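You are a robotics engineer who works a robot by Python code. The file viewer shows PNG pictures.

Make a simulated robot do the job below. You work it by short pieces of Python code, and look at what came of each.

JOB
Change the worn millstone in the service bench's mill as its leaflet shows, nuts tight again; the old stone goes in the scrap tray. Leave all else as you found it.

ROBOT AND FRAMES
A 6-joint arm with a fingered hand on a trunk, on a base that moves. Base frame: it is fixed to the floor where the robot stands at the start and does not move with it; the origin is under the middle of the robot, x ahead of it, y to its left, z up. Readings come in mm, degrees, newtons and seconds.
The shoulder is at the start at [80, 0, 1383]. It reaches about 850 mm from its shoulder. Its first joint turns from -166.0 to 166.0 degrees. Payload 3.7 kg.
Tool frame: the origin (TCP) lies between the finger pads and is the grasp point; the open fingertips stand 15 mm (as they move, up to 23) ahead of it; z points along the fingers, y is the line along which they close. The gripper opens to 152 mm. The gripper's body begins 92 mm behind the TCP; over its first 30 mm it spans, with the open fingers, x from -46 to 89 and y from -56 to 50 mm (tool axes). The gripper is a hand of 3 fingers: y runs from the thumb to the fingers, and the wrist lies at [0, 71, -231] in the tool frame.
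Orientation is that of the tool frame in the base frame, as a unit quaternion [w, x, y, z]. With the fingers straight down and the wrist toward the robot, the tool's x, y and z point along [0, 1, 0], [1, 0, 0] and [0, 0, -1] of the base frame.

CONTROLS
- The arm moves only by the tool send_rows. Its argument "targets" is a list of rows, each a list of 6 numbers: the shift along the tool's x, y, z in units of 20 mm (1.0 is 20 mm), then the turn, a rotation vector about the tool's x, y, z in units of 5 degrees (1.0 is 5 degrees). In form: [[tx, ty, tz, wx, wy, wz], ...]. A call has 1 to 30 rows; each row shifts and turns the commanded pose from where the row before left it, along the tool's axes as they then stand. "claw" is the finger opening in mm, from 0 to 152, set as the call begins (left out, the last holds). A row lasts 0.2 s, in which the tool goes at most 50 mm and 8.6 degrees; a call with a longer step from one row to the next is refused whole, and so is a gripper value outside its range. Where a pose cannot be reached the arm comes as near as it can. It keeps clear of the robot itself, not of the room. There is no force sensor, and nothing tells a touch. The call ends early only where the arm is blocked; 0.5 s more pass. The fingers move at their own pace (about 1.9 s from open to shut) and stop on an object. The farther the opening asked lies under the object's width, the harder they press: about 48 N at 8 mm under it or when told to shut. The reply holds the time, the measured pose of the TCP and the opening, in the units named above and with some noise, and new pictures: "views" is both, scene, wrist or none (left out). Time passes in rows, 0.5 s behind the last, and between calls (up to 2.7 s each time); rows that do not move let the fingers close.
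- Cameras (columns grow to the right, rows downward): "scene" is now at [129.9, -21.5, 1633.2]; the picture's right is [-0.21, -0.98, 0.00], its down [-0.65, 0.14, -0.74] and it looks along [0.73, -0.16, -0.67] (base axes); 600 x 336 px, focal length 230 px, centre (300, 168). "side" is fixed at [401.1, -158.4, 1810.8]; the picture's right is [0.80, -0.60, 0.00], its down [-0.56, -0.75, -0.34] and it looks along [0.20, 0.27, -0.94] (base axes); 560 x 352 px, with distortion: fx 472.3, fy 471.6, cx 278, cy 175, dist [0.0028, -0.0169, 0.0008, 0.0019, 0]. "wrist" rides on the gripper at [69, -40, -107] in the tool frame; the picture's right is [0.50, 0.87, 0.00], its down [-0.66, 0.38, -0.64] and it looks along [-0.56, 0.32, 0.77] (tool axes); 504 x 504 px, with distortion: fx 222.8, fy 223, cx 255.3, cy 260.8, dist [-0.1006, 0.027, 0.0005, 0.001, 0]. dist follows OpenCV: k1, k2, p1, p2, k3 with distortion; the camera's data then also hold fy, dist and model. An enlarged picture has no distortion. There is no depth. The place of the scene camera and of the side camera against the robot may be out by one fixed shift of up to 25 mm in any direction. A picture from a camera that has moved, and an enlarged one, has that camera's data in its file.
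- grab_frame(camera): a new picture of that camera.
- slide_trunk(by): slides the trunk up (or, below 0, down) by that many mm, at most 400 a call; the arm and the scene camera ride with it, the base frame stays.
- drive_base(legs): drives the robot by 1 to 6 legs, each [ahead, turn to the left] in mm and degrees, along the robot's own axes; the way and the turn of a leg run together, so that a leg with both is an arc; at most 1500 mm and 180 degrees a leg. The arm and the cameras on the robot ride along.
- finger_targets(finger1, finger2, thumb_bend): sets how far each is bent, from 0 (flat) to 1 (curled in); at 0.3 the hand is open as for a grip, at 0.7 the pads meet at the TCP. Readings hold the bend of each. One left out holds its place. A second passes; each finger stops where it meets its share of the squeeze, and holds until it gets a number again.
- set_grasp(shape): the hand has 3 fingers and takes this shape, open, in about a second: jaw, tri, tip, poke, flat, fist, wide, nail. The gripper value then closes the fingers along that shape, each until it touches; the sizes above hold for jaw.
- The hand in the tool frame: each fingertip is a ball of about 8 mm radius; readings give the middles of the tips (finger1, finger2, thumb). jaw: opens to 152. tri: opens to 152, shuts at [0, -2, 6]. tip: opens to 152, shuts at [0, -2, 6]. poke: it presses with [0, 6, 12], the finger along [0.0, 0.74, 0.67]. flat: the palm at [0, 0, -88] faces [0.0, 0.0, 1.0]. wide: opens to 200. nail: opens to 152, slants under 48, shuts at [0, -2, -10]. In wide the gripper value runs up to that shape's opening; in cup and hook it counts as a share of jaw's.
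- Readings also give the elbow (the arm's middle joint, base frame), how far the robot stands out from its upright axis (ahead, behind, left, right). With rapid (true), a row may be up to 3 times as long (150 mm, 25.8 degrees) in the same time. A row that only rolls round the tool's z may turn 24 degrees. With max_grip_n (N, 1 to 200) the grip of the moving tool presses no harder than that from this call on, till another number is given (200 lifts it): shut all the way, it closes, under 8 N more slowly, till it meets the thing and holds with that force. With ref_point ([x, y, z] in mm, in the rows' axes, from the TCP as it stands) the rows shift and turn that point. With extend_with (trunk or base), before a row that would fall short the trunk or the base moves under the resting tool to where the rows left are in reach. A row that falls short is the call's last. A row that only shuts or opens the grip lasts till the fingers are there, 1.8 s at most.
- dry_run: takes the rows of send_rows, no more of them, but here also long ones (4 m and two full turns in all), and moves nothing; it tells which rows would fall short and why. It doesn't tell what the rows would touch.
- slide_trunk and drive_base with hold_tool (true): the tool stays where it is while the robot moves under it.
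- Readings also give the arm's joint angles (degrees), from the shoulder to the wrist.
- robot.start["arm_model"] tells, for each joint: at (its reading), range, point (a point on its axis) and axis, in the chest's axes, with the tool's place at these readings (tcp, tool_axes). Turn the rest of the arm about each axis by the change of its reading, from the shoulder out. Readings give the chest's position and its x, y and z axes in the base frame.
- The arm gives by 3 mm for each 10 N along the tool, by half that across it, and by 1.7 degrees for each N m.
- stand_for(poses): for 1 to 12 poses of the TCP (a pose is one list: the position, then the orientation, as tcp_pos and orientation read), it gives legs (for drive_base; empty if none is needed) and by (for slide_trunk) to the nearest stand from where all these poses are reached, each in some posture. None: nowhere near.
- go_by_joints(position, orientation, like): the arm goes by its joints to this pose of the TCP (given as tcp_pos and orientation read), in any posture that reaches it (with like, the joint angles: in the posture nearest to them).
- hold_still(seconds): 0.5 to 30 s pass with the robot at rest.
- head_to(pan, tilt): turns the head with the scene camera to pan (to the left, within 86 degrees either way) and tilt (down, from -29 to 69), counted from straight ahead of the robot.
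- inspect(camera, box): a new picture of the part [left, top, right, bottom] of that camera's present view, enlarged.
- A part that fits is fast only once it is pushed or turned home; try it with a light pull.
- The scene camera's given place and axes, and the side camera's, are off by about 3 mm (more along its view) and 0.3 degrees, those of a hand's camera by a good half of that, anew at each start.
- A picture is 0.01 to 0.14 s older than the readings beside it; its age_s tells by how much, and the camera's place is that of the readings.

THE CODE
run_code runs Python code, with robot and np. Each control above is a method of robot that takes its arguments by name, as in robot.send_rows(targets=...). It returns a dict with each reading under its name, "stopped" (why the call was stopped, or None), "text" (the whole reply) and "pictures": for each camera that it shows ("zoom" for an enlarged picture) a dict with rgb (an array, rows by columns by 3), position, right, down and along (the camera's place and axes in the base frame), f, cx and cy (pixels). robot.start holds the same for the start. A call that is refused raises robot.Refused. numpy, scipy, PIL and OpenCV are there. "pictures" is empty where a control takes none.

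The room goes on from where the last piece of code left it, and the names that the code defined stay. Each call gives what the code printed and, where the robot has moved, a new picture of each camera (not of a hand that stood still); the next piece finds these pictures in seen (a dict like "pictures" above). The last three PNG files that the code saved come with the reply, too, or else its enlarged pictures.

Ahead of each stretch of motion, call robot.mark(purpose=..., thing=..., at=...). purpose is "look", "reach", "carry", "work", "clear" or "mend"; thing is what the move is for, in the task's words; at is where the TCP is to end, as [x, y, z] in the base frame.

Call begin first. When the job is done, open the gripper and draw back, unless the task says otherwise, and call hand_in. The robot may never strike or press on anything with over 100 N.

Request:
begin()

```text
The code runs in /workdir/runs/start0.
time: 0.0
tcp_pos: [372.4, 469.5, 1037.6]
orientation: [0.0, 0.707, 0.707, 0.0]
width: 151.7
shape: jaw
bend: [0.3, 0.3, 0.3]
fingertips: [[72.8, 41.9, 6.0], [-73.5, 42.1, 6.6], [-0.3, -84.0, 5.8]]
joint angles: [-52.2, 68.9, 0.0, 23.5, 34.2, -115.2, 60.8]
elbow: [283.3, 262.4, 1291.6]
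trunk travel left (down, up): [-743.0, 97.0]
robot x, y, heading: [0.1, -2.1, 0.2]
stands out: [504.0, 268.0, 565.0, 304.0]
chest position: [1.4, -0.5, 1382.8]
chest axes: [[1.0, 0.0, 0.0], [0.0, 1.0, -0.0002], [0.0, 0.0002, 1.0]]
head pan, tilt: [-12.3, 42.0]
at 0 s; pictures: scene, wrist, side
```

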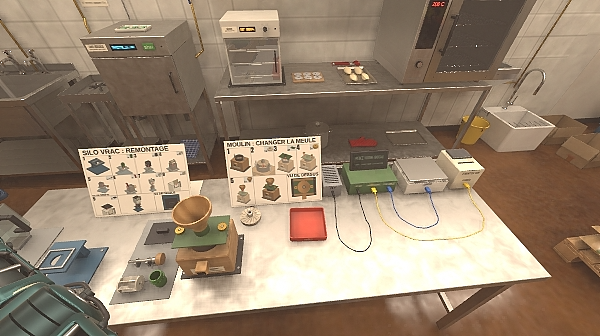

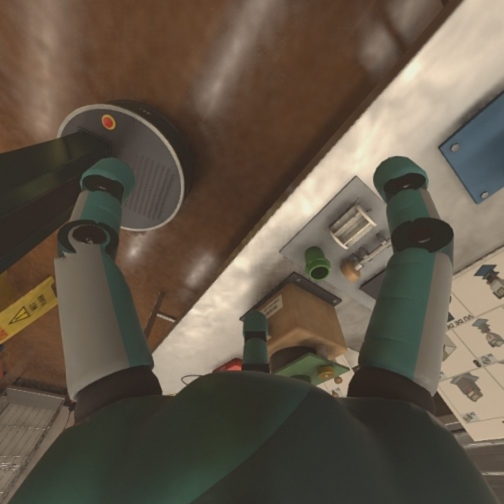

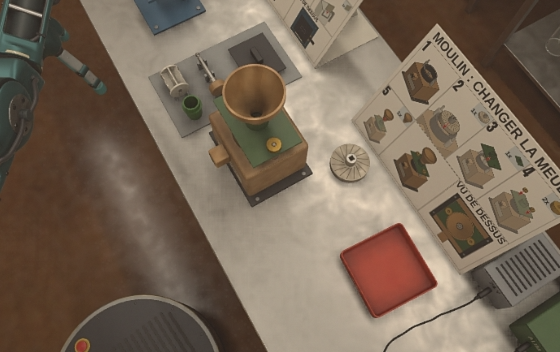

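```python
from PIL import Image
import json
def save(r,name,cam='zoom'):
    Image.fromarray(r['pictures'][cam]['rgb']).save(name)
r=robot.inspect(camera='scene',box=[220,130,330,210]); save(r,'a.png'); print(r['pictures']['zoom']['rgb'].shape, r['text'])
r=robot.inspect(camera='side',box=[350,20,560,270]); save(r,'b.png')
r=robot.inspect(camera='side',box=[190,50,380,215]); save(r,'c.png')
for k,v in robot.start.items():
    if k!='pictures': print(k, v)
for k,v in robot.start['pictures'].items():
    print(k,{a:b for a,b in v.items() if a!='rgb'})
```

```text
(336, 600, 3) 4.20 times; it has an f, cx and cy of its own
stopped None
text time: 0.0
tcp_pos: [372.4, 469.5, 1037.6]
orientation: [0.0, 0.707, 0.707, 0.0]
width: 151.7
shape: jaw
bend: [0.3, 0.3, 0.3]
fingertips: [[72.8, 41.9, 6.0], [-73.5, 42.1, 6.6], [-0.3, -84.0, 5.8]]
joint angles: [-52.2, 68.9, 0.0, 23.5, 34.2, -115.2, 60.8]
elbow: [283.3, 262.4, 1291.6]
trunk travel left (down, up): [-743.0, 97.0]
robot x, y, heading: [0.1, -2.1, 0.2]
stands out: [504.0, 268.0, 565.0, 304.0]
chest position: [1.4, -0.5, 1382.8]
chest axes: [[1.0, 0.0, 0.0], [0.0, 1.0, -0.0002], [0.0, 0.0002, 1.0]]
head pan, tilt: [-12.3, 42.0]
time 0.0
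tcp_pos [372.4, 469.5, 1037.6]
orientation [0.0, 0.707, 0.707, 0.0]
width 151.7
shape jaw
bend [0.3, 0.3, 0.3]
fingertips [[72.8, 41.9, 6.0], [-73.5, 42.1, 6.6], [-0.3, -84.0, 5.8]]
joint angles [-52.2, 68.9, 0.0, 23.5, 34.2, -115.2, 60.8]
elbow [283.3, 262.4, 1291.6]
trunk travel left (down, up) [-743.0, 97.0]
robot x, y, heading [0.1, -2.1, 0.2]
stands out [504.0, 268.0, 565.0, 304.0]
chest position [1.4, -0.5, 1382.8]
chest axes [[1.0, 0.0, 0.0], [0.0, 1.0, -0.0002], [0.0, 0.0002, 1.0]]
head pan, tilt [-12.3, 42.0]
arm_model {'at': [-52.25, 68.86, 0.0, 23.54, 34.16, -115.17, 60.79], 'range': [[-164.0, 164.0], [-66.0, 124.0], [0.0, 0.0], [2.0, 147.0], [-164.0, 164.0], [-115.0, 55.0], [-172.0, 172.0]], 'point': [[80.0, -0.3, 98.3], [80.0, -0.2, 0.1], [138.4, 75.3, -36.9], [282.6, 261.5, -90.3], [334.8, 328.8, -121.8], [443.6, 469.4, -114.3], [398.6, 469.4, -168.0]], 'axis': [[0.0, 0.0002, -1.0], [0.7906, -0.6123, -0.0001], [0.0, 0.0, 0.0], [0.7906, -0.6123, -0.0001], [0.6117, 0.7899, 0.042], [0.6686, -0.488, -0.5611], [-0.6428, 0.0001, -0.7661]], 'slides': [False, False, False, False, False, False, False], 'tcp': [372.9, 469.4, -344.9], 'tool_axes': [[0.0, 1.0, 0.0002], [1.0, 0.0, 0.0], [0.0, 0.0002, -1.0]]}
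scene {'position': array([ 129.9,  -21.5, 1633.2]), 'right': array([-2.130e-01, -9.771e-01,  2.000e-04]), 'down': array([-0.6536,  0.1424, -0.7433]), 'along': array([ 0.7263, -0.1585, -0.6689]), 'f': 229.6, 'cx': 300.0, 'cy': 168.0, 'age_s': 0.046}
wrist {'position': array([ 333.6,  538.5, 1142.8]), 'right': array([ 8.656e-01,  5.006e-01, -5.000e-04]), 'down': array([ 0.3836, -0.6628,  0.6431]), 'along': array([ 0.3216, -0.557 , -0.7658]), 'f': 222.8, 'cx': 255.3, 'cy': 260.8, 'fy': 223.0, 'dist': array([-0.1006,  0.027 ,  0.0005,  0.001 ,  0.    ]), 'model': 'radial', 'age_s': 0.02}
side {'position': array([ 401.1, -158.4, 1810.8]), 'right': array([ 0.8006, -0.5992,  0.    ]), 'down': array([-0.5635, -0.7529, -0.34  ]), 'along': array([ 0.2037,  0.2722, -0.9404]), 'f': 472.3, 'cx': 278.0, 'cy': 175.0, 'fy': 471.6, 'dist': array([ 0.0028, -0.0169,  0.0008,  0.0019,  0.    ]), 'model': 'radial', 'age_s': 0.058}
at 0 s; pictures: a.png, b.png, c.png
```

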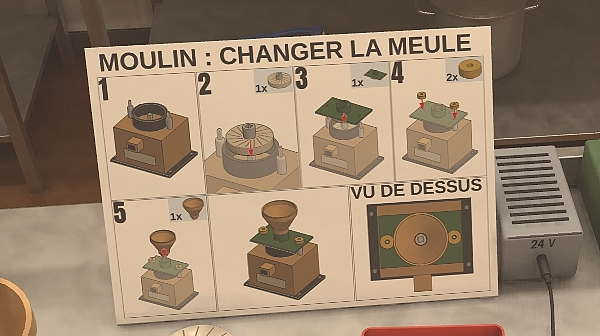

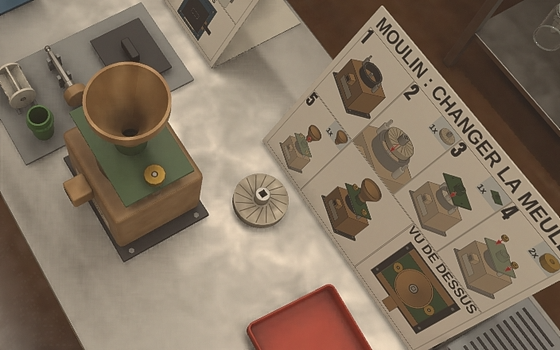

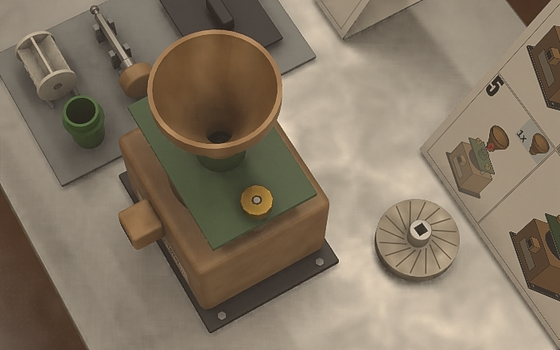

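```python
def zoom(cam,box,name=None,scale=1):
    r=robot.inspect(camera=cam,box=box); p=r['pictures']['zoom']
    if name:
        im=Image.fromarray(p['rgb'])
        if scale!=1: im=im.resize((int(im.width*scale),int(im.height*scale)),Image.LANCZOS)
        im.save(name)
    return p
zoom('scene',[225,142,280,180],'a.png',2)
zoom('scene',[270,140,325,178],'b.png',2)
zoom('scene',[225,172,325,208],'c.png',2)
```

```text
at 0 s; pictures: a.png, b.png, c.png
```

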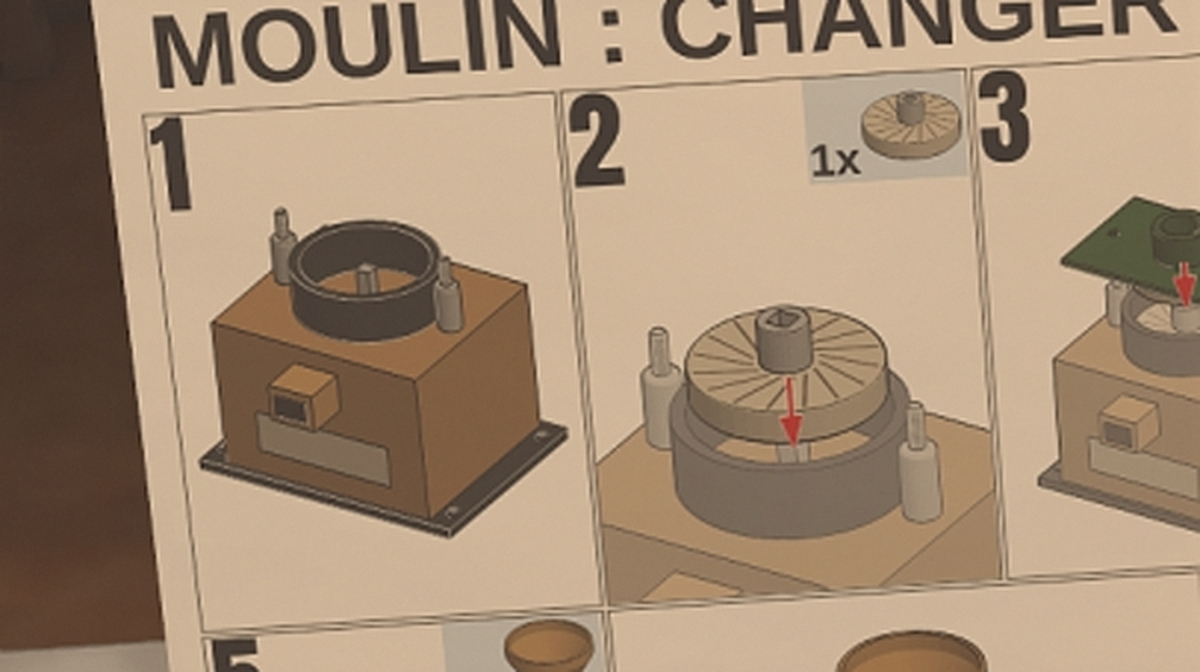

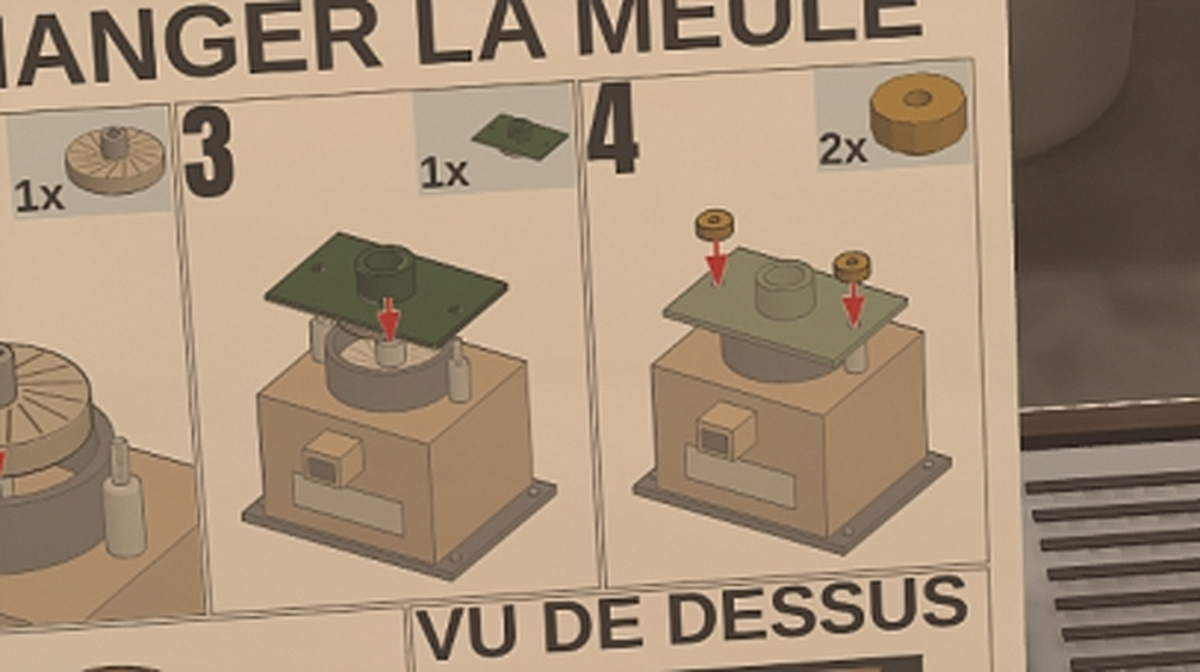

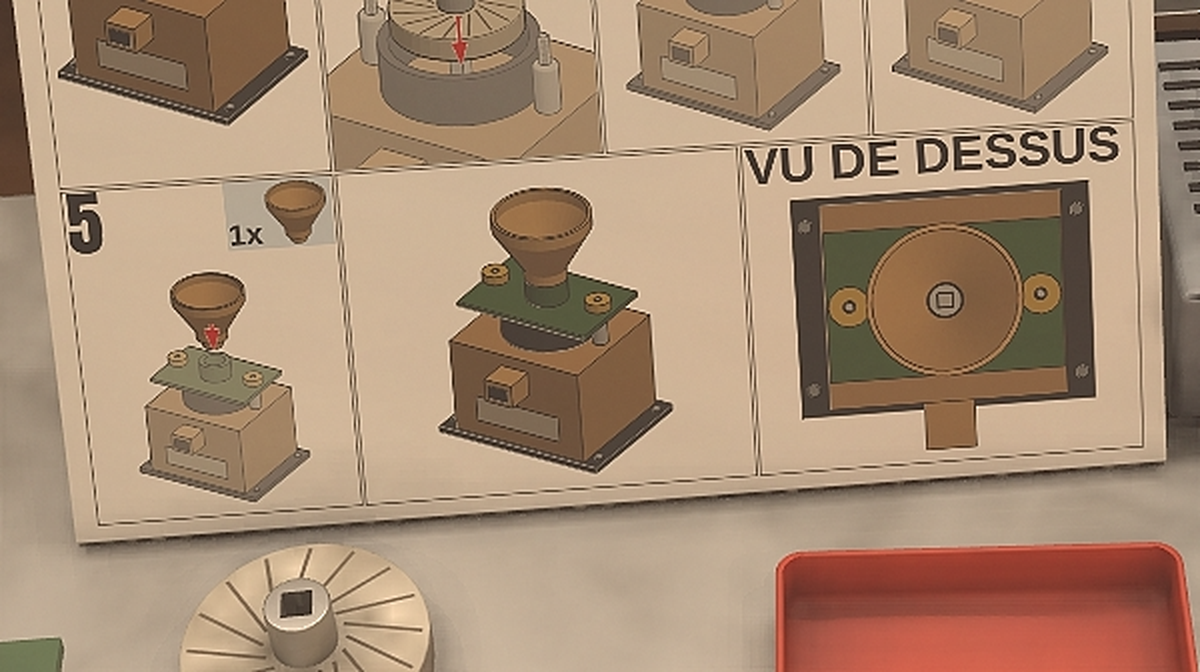

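```python
zoom('side',[395,55,490,150],'a.png',2)
zoom('side',[450,130,560,240],'b.png',2)
zoom('side',[420,180,510,265],'c.png',2)
```

```text
at 0 s; pictures: a.png, b.png, c.png
```

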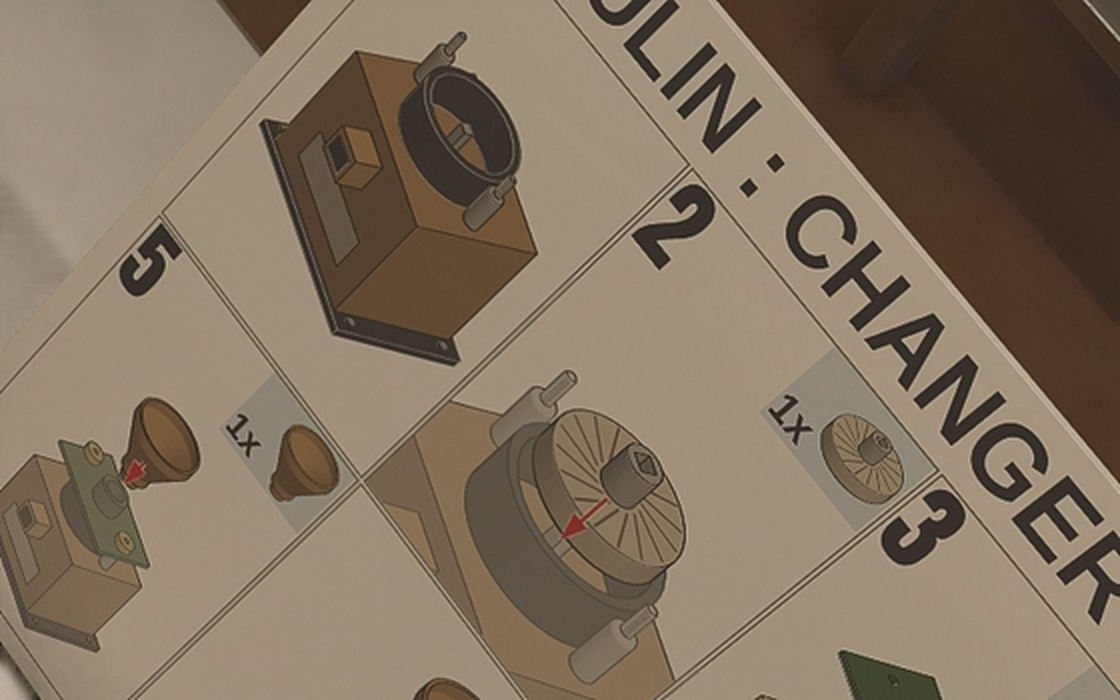

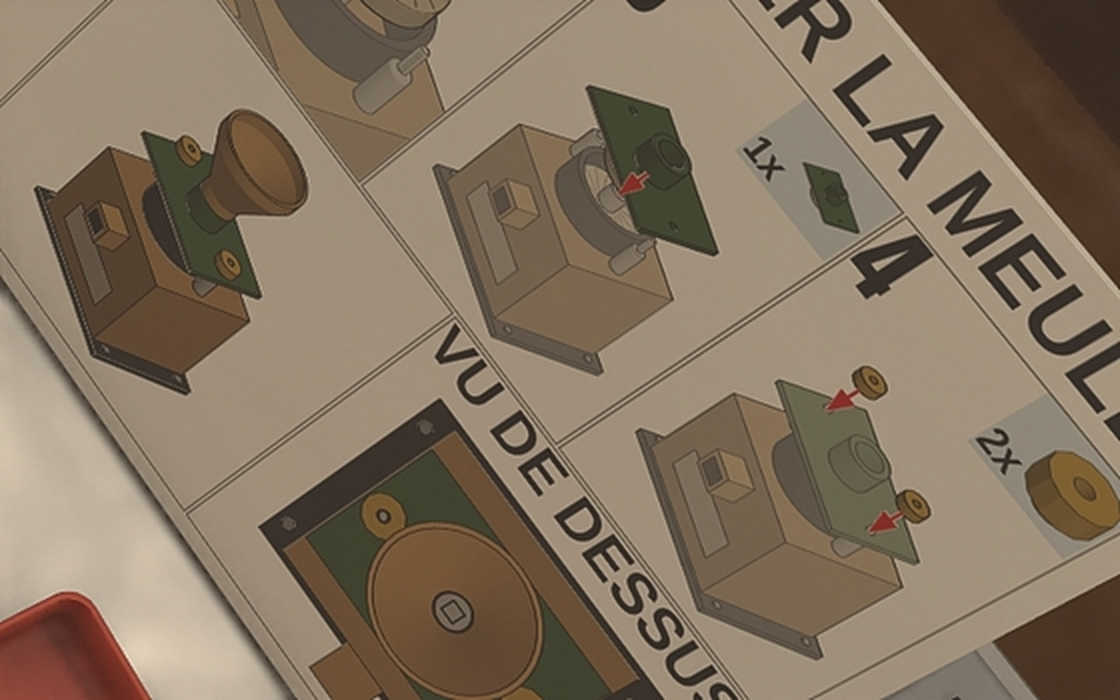

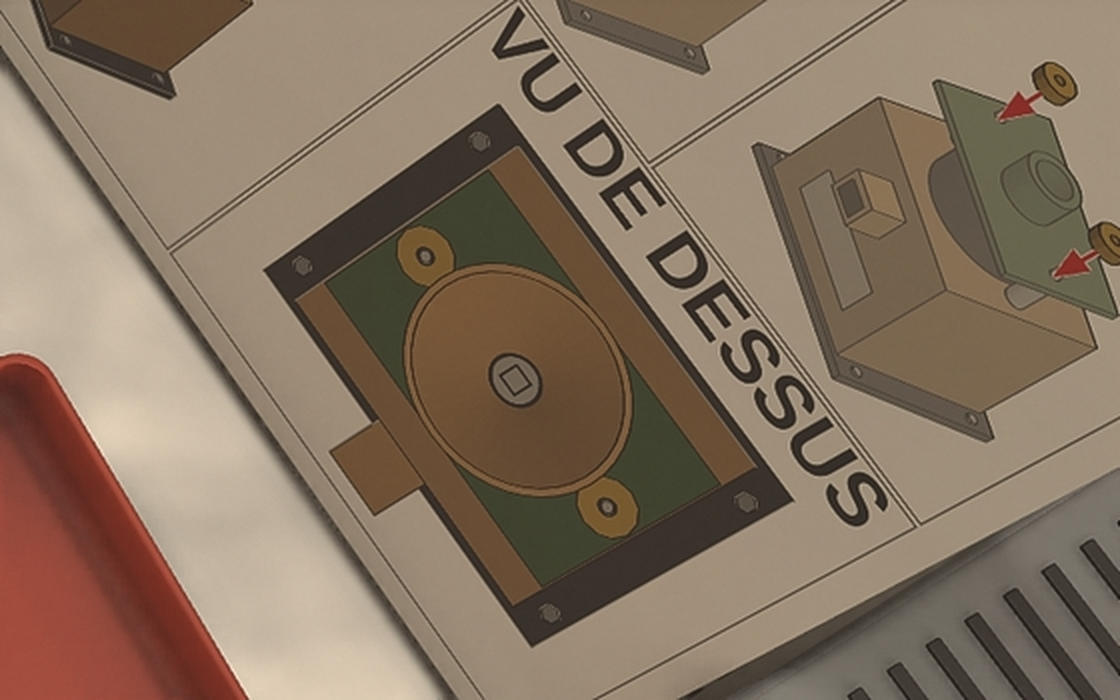

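```python
P={}
P['sc_mill']=zoom('scene',[160,190,270,285],'a.png',2)
P['sd_mill']=zoom('side',[200,58,320,210],'b.png',2)
P['sd_stone']=zoom('side',[320,135,380,190],'c.png',2)
for k in P: print(k,{a:b for a,b in P[k].items() if a!='rgb'},P[k]['rgb'].shape)
```

```text
sc_mill {'position': array([ 129.9,  -21.5, 1633.2]), 'right': array([-2.130e-01, -9.771e-01,  2.000e-04]), 'down': array([-0.6536,  0.1424, -0.7433]), 'along': array([ 0.7263, -0.1585, -0.6689]), 'f': 812.0, 'cx': 600.6, 'cy': -77.8, 'age_s': 0.046} (336, 600, 3)
sd_mill {'position': array([ 401.1, -158.4, 1810.8]), 'right': array([ 0.8006, -0.5992,  0.    ]), 'down': array([-0.5635, -0.7529, -0.34  ]), 'along': array([ 0.2037,  0.2722, -0.9404]), 'f': 1084.9, 'cx': 321.4, 'cy': 269.5, 'age_s': 0.058} (350, 560, 3)
sd_stone {'position': array([ 401.1, -158.4, 1810.8]), 'right': array([ 0.8006, -0.5992,  0.    ]), 'down': array([-0.5635, -0.7529, -0.34  ]), 'along': array([ 0.2037,  0.2722, -0.9404]), 'f': 3000.3, 'cx': -177.2, 'cy': 254.4, 'age_s': 0.058} (350, 560, 3)
at 0 s; pictures: a.png, b.png, c.png
```

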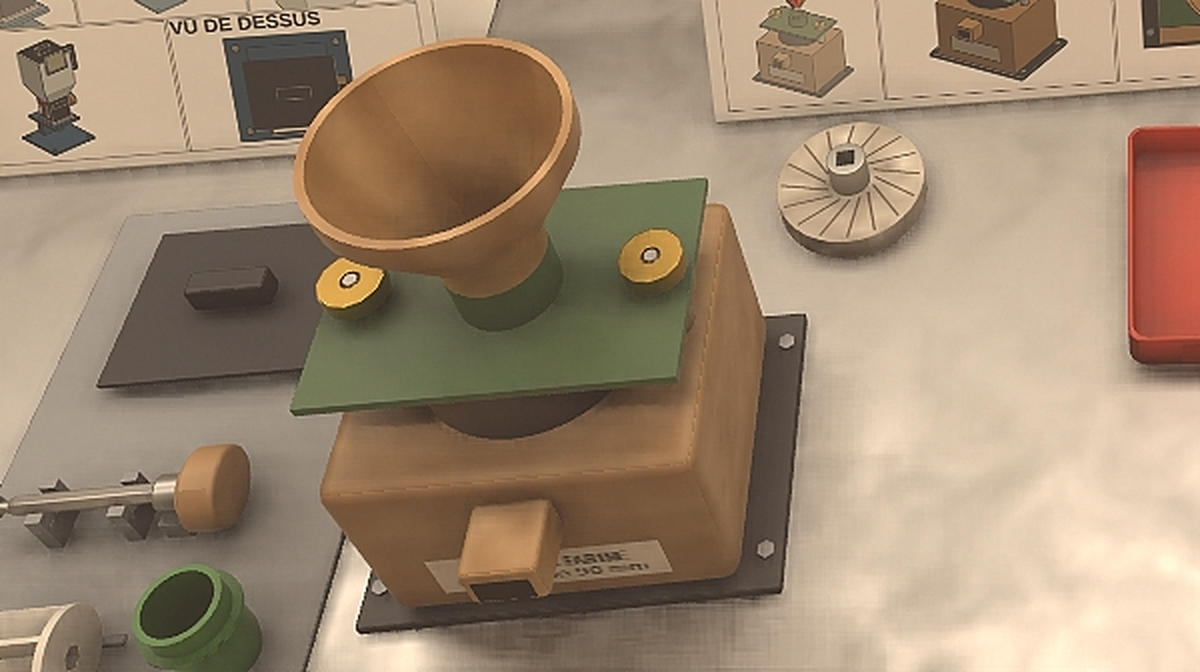

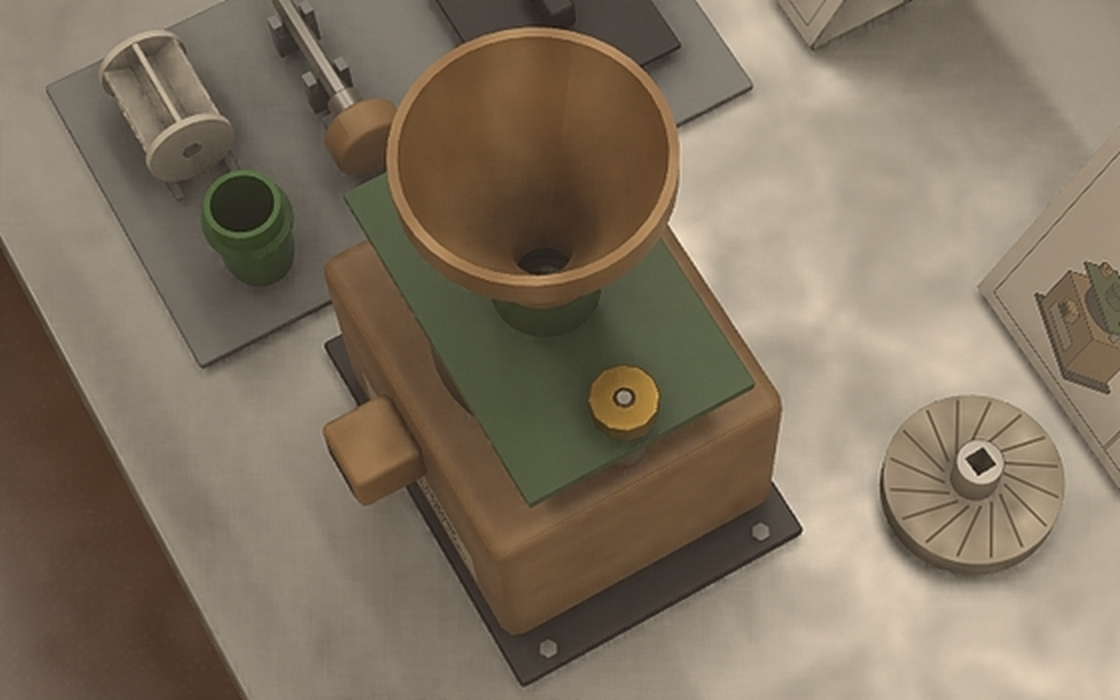

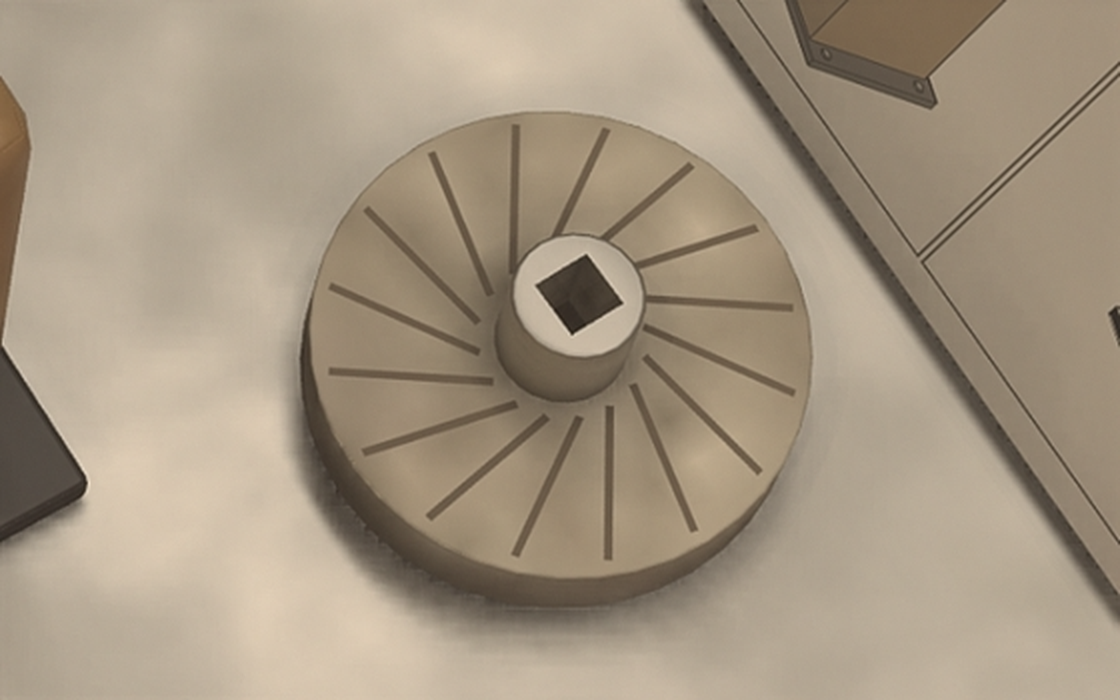

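```python
P['wr_mill']=zoom('wrist',[235,260,365,390],'a.png',2)
P['wr_mat']=zoom('wrist',[270,170,400,300],'b.png',2)
P['sd_hand']=zoom('side',[0,0,130,130],'c.png',2)
for k in P: print(k,{a:b for a,b in P[k].items() if a!='rgb'},P[k]['rgb'].shape)
```

```text
sc_mill {'position': array([ 129.9,  -21.5, 1633.2]), 'right': array([-2.130e-01, -9.771e-01,  2.000e-04]), 'down': array([-0.6536,  0.1424, -0.7433]), 'along': array([ 0.7263, -0.1585, -0.6689]), 'f': 812.0, 'cx': 600.6, 'cy': -77.8, 'age_s': 0.046} (336, 600, 3)
sd_mill {'position': array([ 401.1, -158.4, 1810.8]), 'right': array([ 0.8006, -0.5992,  0.    ]), 'down': array([-0.5635, -0.7529, -0.34  ]), 'along': array([ 0.2037,  0.2722, -0.9404]), 'f': 1084.9, 'cx': 321.4, 'cy': 269.5, 'age_s': 0.058} (350, 560, 3)
sd_stone {'position': array([ 401.1, -158.4, 1810.8]), 'right': array([ 0.8006, -0.5992,  0.    ]), 'down': array([-0.5635, -0.7529, -0.34  ]), 'along': array([ 0.2037,  0.2722, -0.9404]), 'f': 3000.3, 'cx': -177.2, 'cy': 254.4, 'age_s': 0.058} (350, 560, 3)
wr_mill {'position': array([ 333.6,  538.5, 1142.8]), 'right': array([ 8.656e-01,  5.006e-01, -5.000e-04]), 'down': array([ 0.3836, -0.6628,  0.6431]), 'along': array([ 0.3216, -0.557 , -0.7658]), 'f': 820.4, 'cx': 78.0, 'cy': 2.9, 'age_s': 0.02} (504, 504, 3)
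wr_mat {'position': array([ 333.6,  538.5, 1142.8]), 'right': array([ 8.656e-01,  5.006e-01, -5.000e-04]), 'down': array([ 0.3836, -0.6628,  0.6431]), 'along': array([ 0.3216, -0.557 , -0.7658]), 'f': 813.8, 'cx': -53.8, 'cy': 352.7, 'age_s': 0.02} (504, 504, 3)
sd_hand {'position': array([ 401.1, -158.4, 1810.8]), 'right': array([ 0.8006, -0.5992,  0.    ]), 'down': array([-0.5635, -0.7529, -0.34  ]), 'along': array([ 0.2037,  0.2722, -0.9404]), 'f': 1259.5, 'cx': 762.7, 'cy': 470.4, 'age_s': 0.058} (350, 560, 3)
at 0 s; pictures: a.png, b.png, c.png
```

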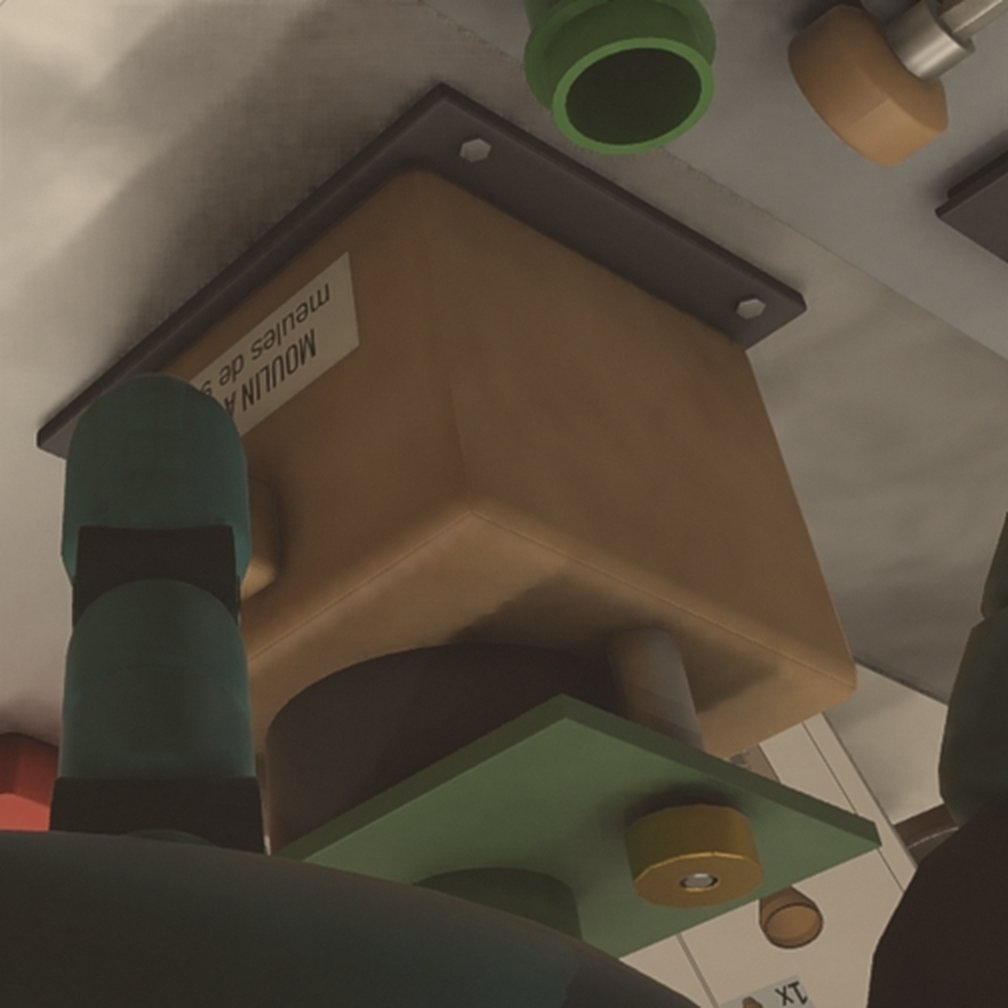

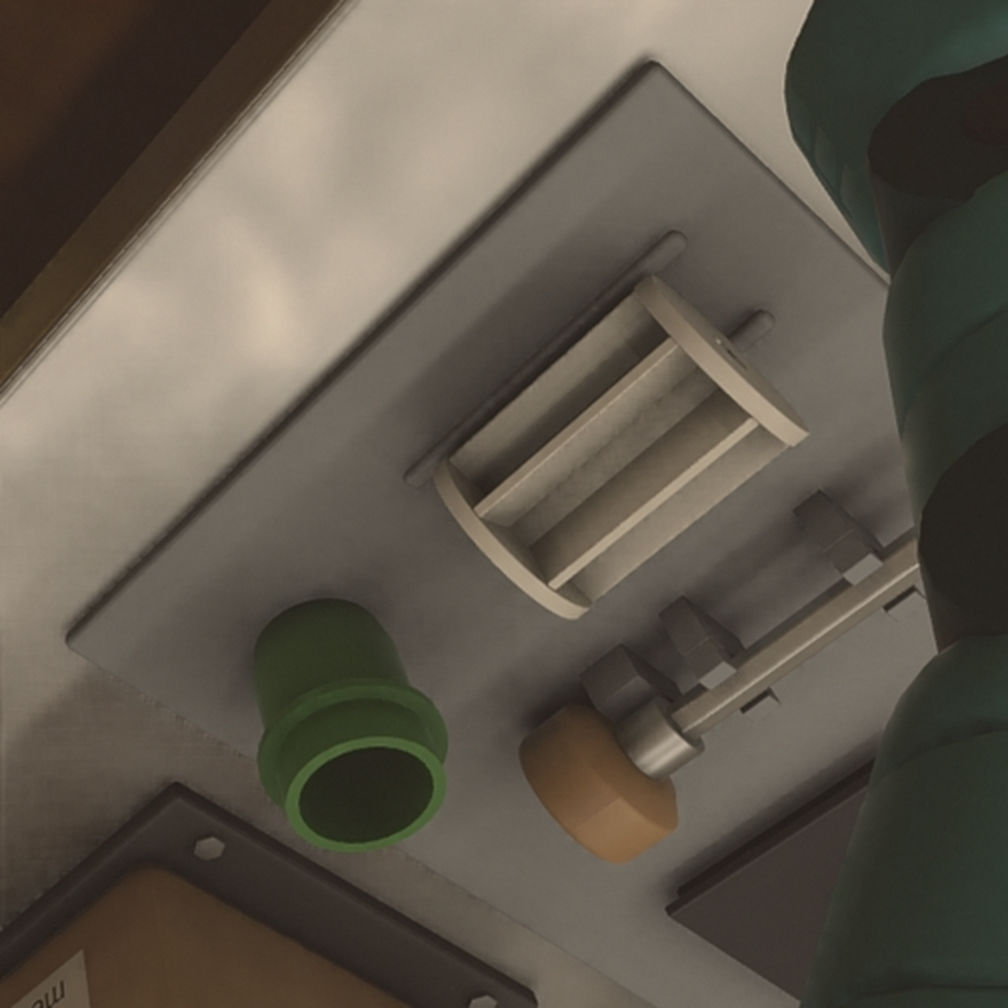

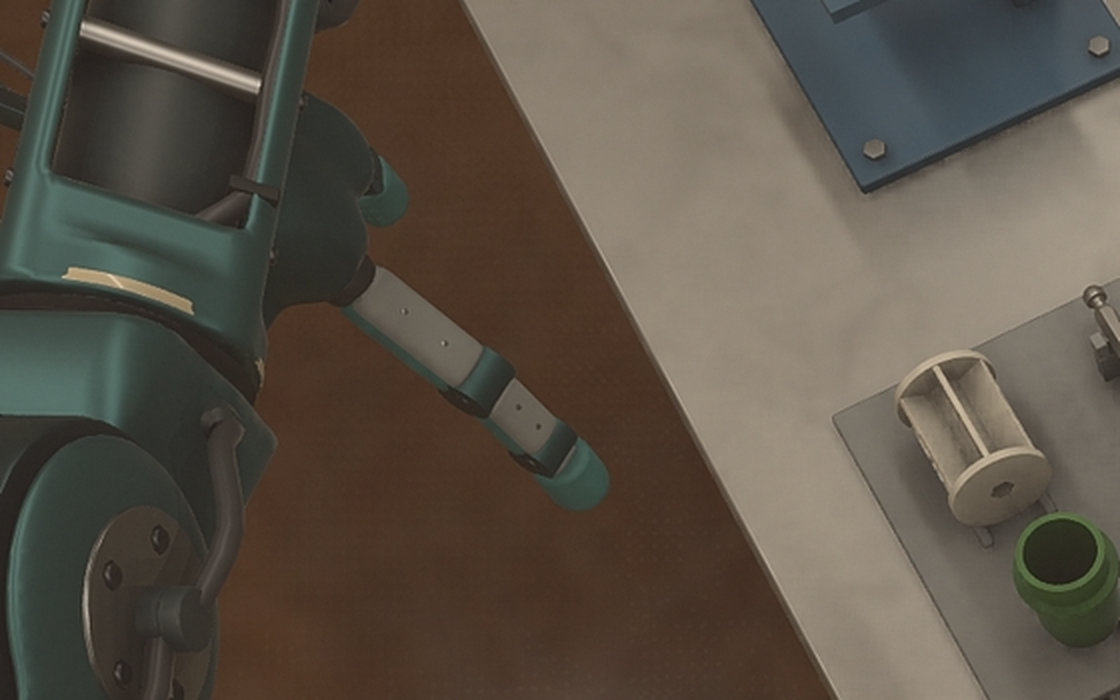

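```python
from scipy.optimize import least_squares
from scipy.spatial.transform import Rotation as Rot
import cv2
np.set_printoptions(precision=1,suppress=True)
def ray(p,u,v,s=1):
    u=(u+0.5)/s-0.5; v=(v+0.5)/s-0.5
    if 'dist' in p and p.get('dist') is not None:
        K=np.array([[p['f'],0,p['cx']],[0,p['fy'],p['cy']],[0,0,1]])
        x,y=cv2.undistortPoints(np.array([[[u,v]]],float),K,np.array(p['dist']))[0,0]
    else: x=(u-p['cx'])/p['f']; y=(v-p['cy'])/p['f']
    d=x*np.array(p['right'])+y*np.array(p['down'])+np.array(p['along'])
    return np.array(p['position'],float),d/np.linalg.norm(d)
def tri(rays):
    A=np.zeros((3,3));b=np.zeros(3)
    for o,d in rays:
        M=np.eye(3)-np.outer(d,d);A+=M;b+=M@o
    X=np.linalg.solve(A,b)
    return X,[np.linalg.norm(np.cross(X-o,d)) for o,d in rays]
obs={
'pl_nl':[('sc_mill',291,409),('sd_mill',345,199),('wr_mill',567,717)],
'pl_nr':[('sc_mill',676,377),('sd_mill',530,501)],
'pl_fr':[('sc_mill',707,179),('sd_mill',754,383)],
'studR':[('sc_mill',651,255),('sd_mill',624,397)],
'studL':[('sc_mill',350,280),('wr_mill',699,881)],
'b_fr':[('sc_mill',786,341),('sd_mill',760,531)],
'b_nr':[('sc_mill',765,548),('sd_mill',548,649)],
'b_nl':[('sc_mill',379,586),('wr_mill',475,150)],
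'c_nr':[('sc_mill',781,590),('sd_mill',524,681),('wr_mill',38,443)],
'c_nl':[('sc_mill',357,627),('sd_mill',325,343),('wr_mill',443,95)],
'c_fr':[('sc_mill',806,314),('sd_mill',802,528)],
'hub':[('sc_mill',845,157),('sd_mill',980,461)],
'tube':[('sc_mill',178,605),('sd_mill',243,204),('wr_mat',365,795)],
'm_nl':[('sd_mill',47,90),('wr_mat',652,64)],
'm_nr':[('sd_mill',203,364),('wr_mat',67,639)],
}
for k,o in obs.items():
    X,e=tri([ray(P[c],u,v,2) for c,u,v in o]); print(k,X,np.array(e))
def proj(p,X,s=1,shift=np.zeros(3)):
    d=np.array(X,float)-(np.array(p['position'])+shift)
    x=d@p['right']/(d@p['along']); y=d@p['down']/(d@p['along'])
    if p.get('dist') is not None:
        k1,k2,p1,p2,k3=p['dist']; r2=x*x+y*y; g=1+k1*r2+k2*r2*r2+k3*r2**3
        x,y=x*g+2*p1*x*y+p2*(r2+2*x*x), y*g+p1*(r2+2*y*y)+2*p2*x*y
        u=p['f']*x+p['cx']; v=p['fy']*y+p['cy']
    else: u=p['f']*x+p['cx']; v=p['f']*y+p['cy']
    return np.array([(u+.5)*s-.5,(v+.5)*s-.5])
print(proj(P['sd_hand'],[414.5,396,1031],2), proj(P['sd_hand'],[414.3,542.3,1031.6],2))
```

```text
pl_nl [573.3 290.5 973.2] [2.7 2.2 3.3]
pl_nr [557.1 129.  962.6] [0.2 0.2]
pl_fr [665.  115.6 963.4] [0.2 0.2]
studR [612.4 137.4 980.7] [0.1 0.1]
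studL [623.7 270.5 989.6] [2.1 2.1]
b_fr [668.8 103.2 801.9] [0.6 0.6]
b_nr [548.8 116.6 803.5] [0.9 0.9]
b_nl [566.7 303.8 820. ] [4. 4.]
c_nr [529.4 109.1 808.7] [5.7 1.  6.1]
c_nl [551.1 312.2 813.8] [4.1 1.2 3.8]
c_fr [687.6  92.7 797. ] [0.1 0.1]
hub [768.9  60.2 831.5] [0.8 0.8]
tube [551.5 372.1 869.4] [4.5 1.8 3.3]
m_nl [516.1 518.5 817.9] [0.4 0.4]
m_nr [497.8 339.7 812.5] [1.9 1.9]
[612.9 487.4] [412.7 206.8]
at 0 s; pictures: none, as the robot has not moved
```

```python
def shifted(p,sh):
    q=dict(p); q['position']=np.array(p['position'])+sh; return q
def fit(obs,common=True,verbose=True,extra=None):
    names=list(obs)
    X0=[tri([ray(P[c],u,v,2) for c,u,v in obs[k]])[0] for k in names]
    def res(x):
        s=x[:3]; r=[]
        for i,k in enumerate(names):
            X=x[3+3*i:6+3*i]
            for c,u,v in obs[k]:
                sh=np.zeros(3) if c.startswith('wr') else s
                o,d=ray(shifted(P[c],sh),u,v,2)
                r+=list(np.cross(X-o,d))
        if extra: r+=extra(s)
        return np.array(r)
    sol=least_squares(res,np.r_[0,0,0,np.ravel(X0)])
    J=sol.jac; cov=np.linalg.inv(J.T@J)
    print('shift',sol.x[:3],'sd/mm',np.sqrt(np.diag(cov))[:3],'rms',np.sqrt(np.mean(sol.fun**2)))
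    out={k:sol.x[3+3*i:6+3*i] for i,k in enumerate(names)}
    if verbose:
        for k in names: print(k,out[k])
    return sol.x[:3],out
fit(obs)
def ex(s):
    o,d=ray(shifted(P['sd_hand'],s),578,479,2)
    return list(0.7*np.cross(np.array([414.5,396,1031])-o,d))
S,pts=fit(obs,extra=ex)
```

```text
shift [ 10.2 -16.3   4.2] sd/mm [1.8 2.4 2.2] rms 0.36433259063774126
pl_nl [586.7 278.8 966.9]
pl_nr [567.3 112.7 966.8]
pl_fr [675.2  99.3 967.6]
studR [622.6 121.1 984.9]
studL [639.7 257.7 983.3]
b_fr [679.   87.  806.1]
b_nr [559.  100.3 807.7]
b_nl [581.7 293.1 806.5]
c_nr [540.8  95.2 799.8]
c_nl [564.4 302.5 801.7]
c_fr [697.8  76.4 801.2]
hub [779.1  43.9 835.8]
tube [565.4 363.8 857.7]
m_nl [528.2 517.8 798.2]
m_nr [507.5 331.5 798.2]
shift [  8.8 -14.7   5.7] sd/mm [0.8 1.4 1.5] rms 0.37008048366477736
pl_nl [585.3 280.5 968.1]
pl_nr [565.9 114.3 968.3]
pl_fr [673.8 100.9 969.1]
studR [621.1 122.7 986.4]
studL [638.3 259.3 984.3]
b_fr [677.6  88.5 807.6]
b_nr [557.5 101.9 809.2]
b_nl [580.1 294.5 808.5]
c_nr [539.6  96.9 801.1]
c_nl [562.9 303.9 803.6]
c_fr [696.4  78.  802.7]
hub [777.7  45.5 837.2]
tube [563.8 365.  859.7]
m_nl [526.4 518.  801.5]
m_nr [506.2 332.8 800.4]
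at 0 s; pictures: none, as the robot has not moved
```

```python
S=np.array([9.3,-15.3,5.0])
def fix(p,cam):
    return p if cam=='wrist' else shifted(p,S)
def zoom(cam,box,name=None,scale=2):
    r=robot.inspect(camera=cam,box=box); p=fix(r['pictures']['zoom'],cam)
    if name:
        im=Image.fromarray(p['rgb'])
        if scale!=1: im=im.resize((int(im.width*scale),int(im.height*scale)),Image.LANCZOS)
        im.save(name)
    return p
Q={k:(v if k.startswith('wr') else shifted(v,S)) for k,v in P.items()}
def onz(p,u,v,z,s=2):
    o,d=ray(p,u,v,s); return o+d*(z-o[2])/d[2]
def fitcirc(ob,x0,fixz=None,fixr=None,s=2):
    def res(x):
        z=x[2] if fixz is None else fixz; R=x[3] if fixr is None else fixr
        r=[np.linalg.norm(onz(p,u,v,z,s)[:2]-x[:2])-R for p,L in ob for u,v in L]
        r+=[1e-3*(x[2]-z),1e-3*(x[3]-R)]
        return r
    so=least_squares(res,x0); return so.x, np.sqrt(np.mean(so.fun**2))
print('hopper rim',fitcirc([(Q['sd_mill'],[(387,157),(540,27),(679,150),(533,286),(430,65),(640,65)]),(Q['sc_mill'],[(294,178),(500,39),(575,110),(390,250),(360,82)])],[630,190,1080,55]))
print('nutR',fitcirc([(Q['sd_mill'],[(589,398),(624,366),(659,397),(624,430)]),(Q['sc_mill'],[(619,260),(655,229),(683,250),(647,284)])],[622,122,984,16]))
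print('stone',fitcirc([(Q['sd_stone'],[(310,330),(550,112),(811,350),(565,577)]),(Q['sc_mill'],[(779,190),(860,122),(925,175),(845,241)])],[778,45,815,45]))
print('hub',fitcirc([(Q['sd_stone'],[(513,295),(578,234),(645,295),(580,356)]),(Q['sc_mill'],[(827,159),(846,143),(864,155),(845,172)])],[778,45,836,12]))
sq=[onz(Q['sd_stone'],u,v,837) for u,v in [(535,285),(587,254),(623,302),(572,335)]]
sq=np.array(sq);print(sq,[ (np.linalg.norm(sq[i]-sq[i-1]), np.degrees(np.arctan2(*(sq[i]-sq[i-1])[[1,0]]))) for i in range(4)])
Q['sd_tray']=zoom('side',[320,205,460,330],'a.png')
Q['sc_tray']=zoom('scene',[235,185,375,265],'b.png')
Q['sc_hop']=zoom('scene',[168,192,232,242],'c.png')
```

```text
hopper rim (array([ 630.2,  190.2, 1081.3,   56.3]), np.float64(0.6974935489017331))
nutR (array([621.7, 122.2, 984.8,  14.7]), np.float64(0.27762098658664003))
stone (array([777.9,  44. , 814.3,  44.7]), np.float64(0.2806649129718328))
hub (array([778.2,  44.5, 836.3,  11.3]), np.float64(0.6193940500459887))
[[772.7  49.5 837. ]
 [783.8  48.6 837. ]
 [783.   37.8 837. ]
 [771.8  38.4 837. ]] [(np.float64(11.197310049743642), np.float64(85.6500621230366)), (np.float64(11.139436349355993), np.float64(-4.9122283912263125)), (np.float64(10.816063822939256), np.float64(-94.14591329479263)), (np.float64(11.180723722890354), np.float64(177.0440476869028))]
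at 0 s; pictures: a.png, b.png, c.png
```

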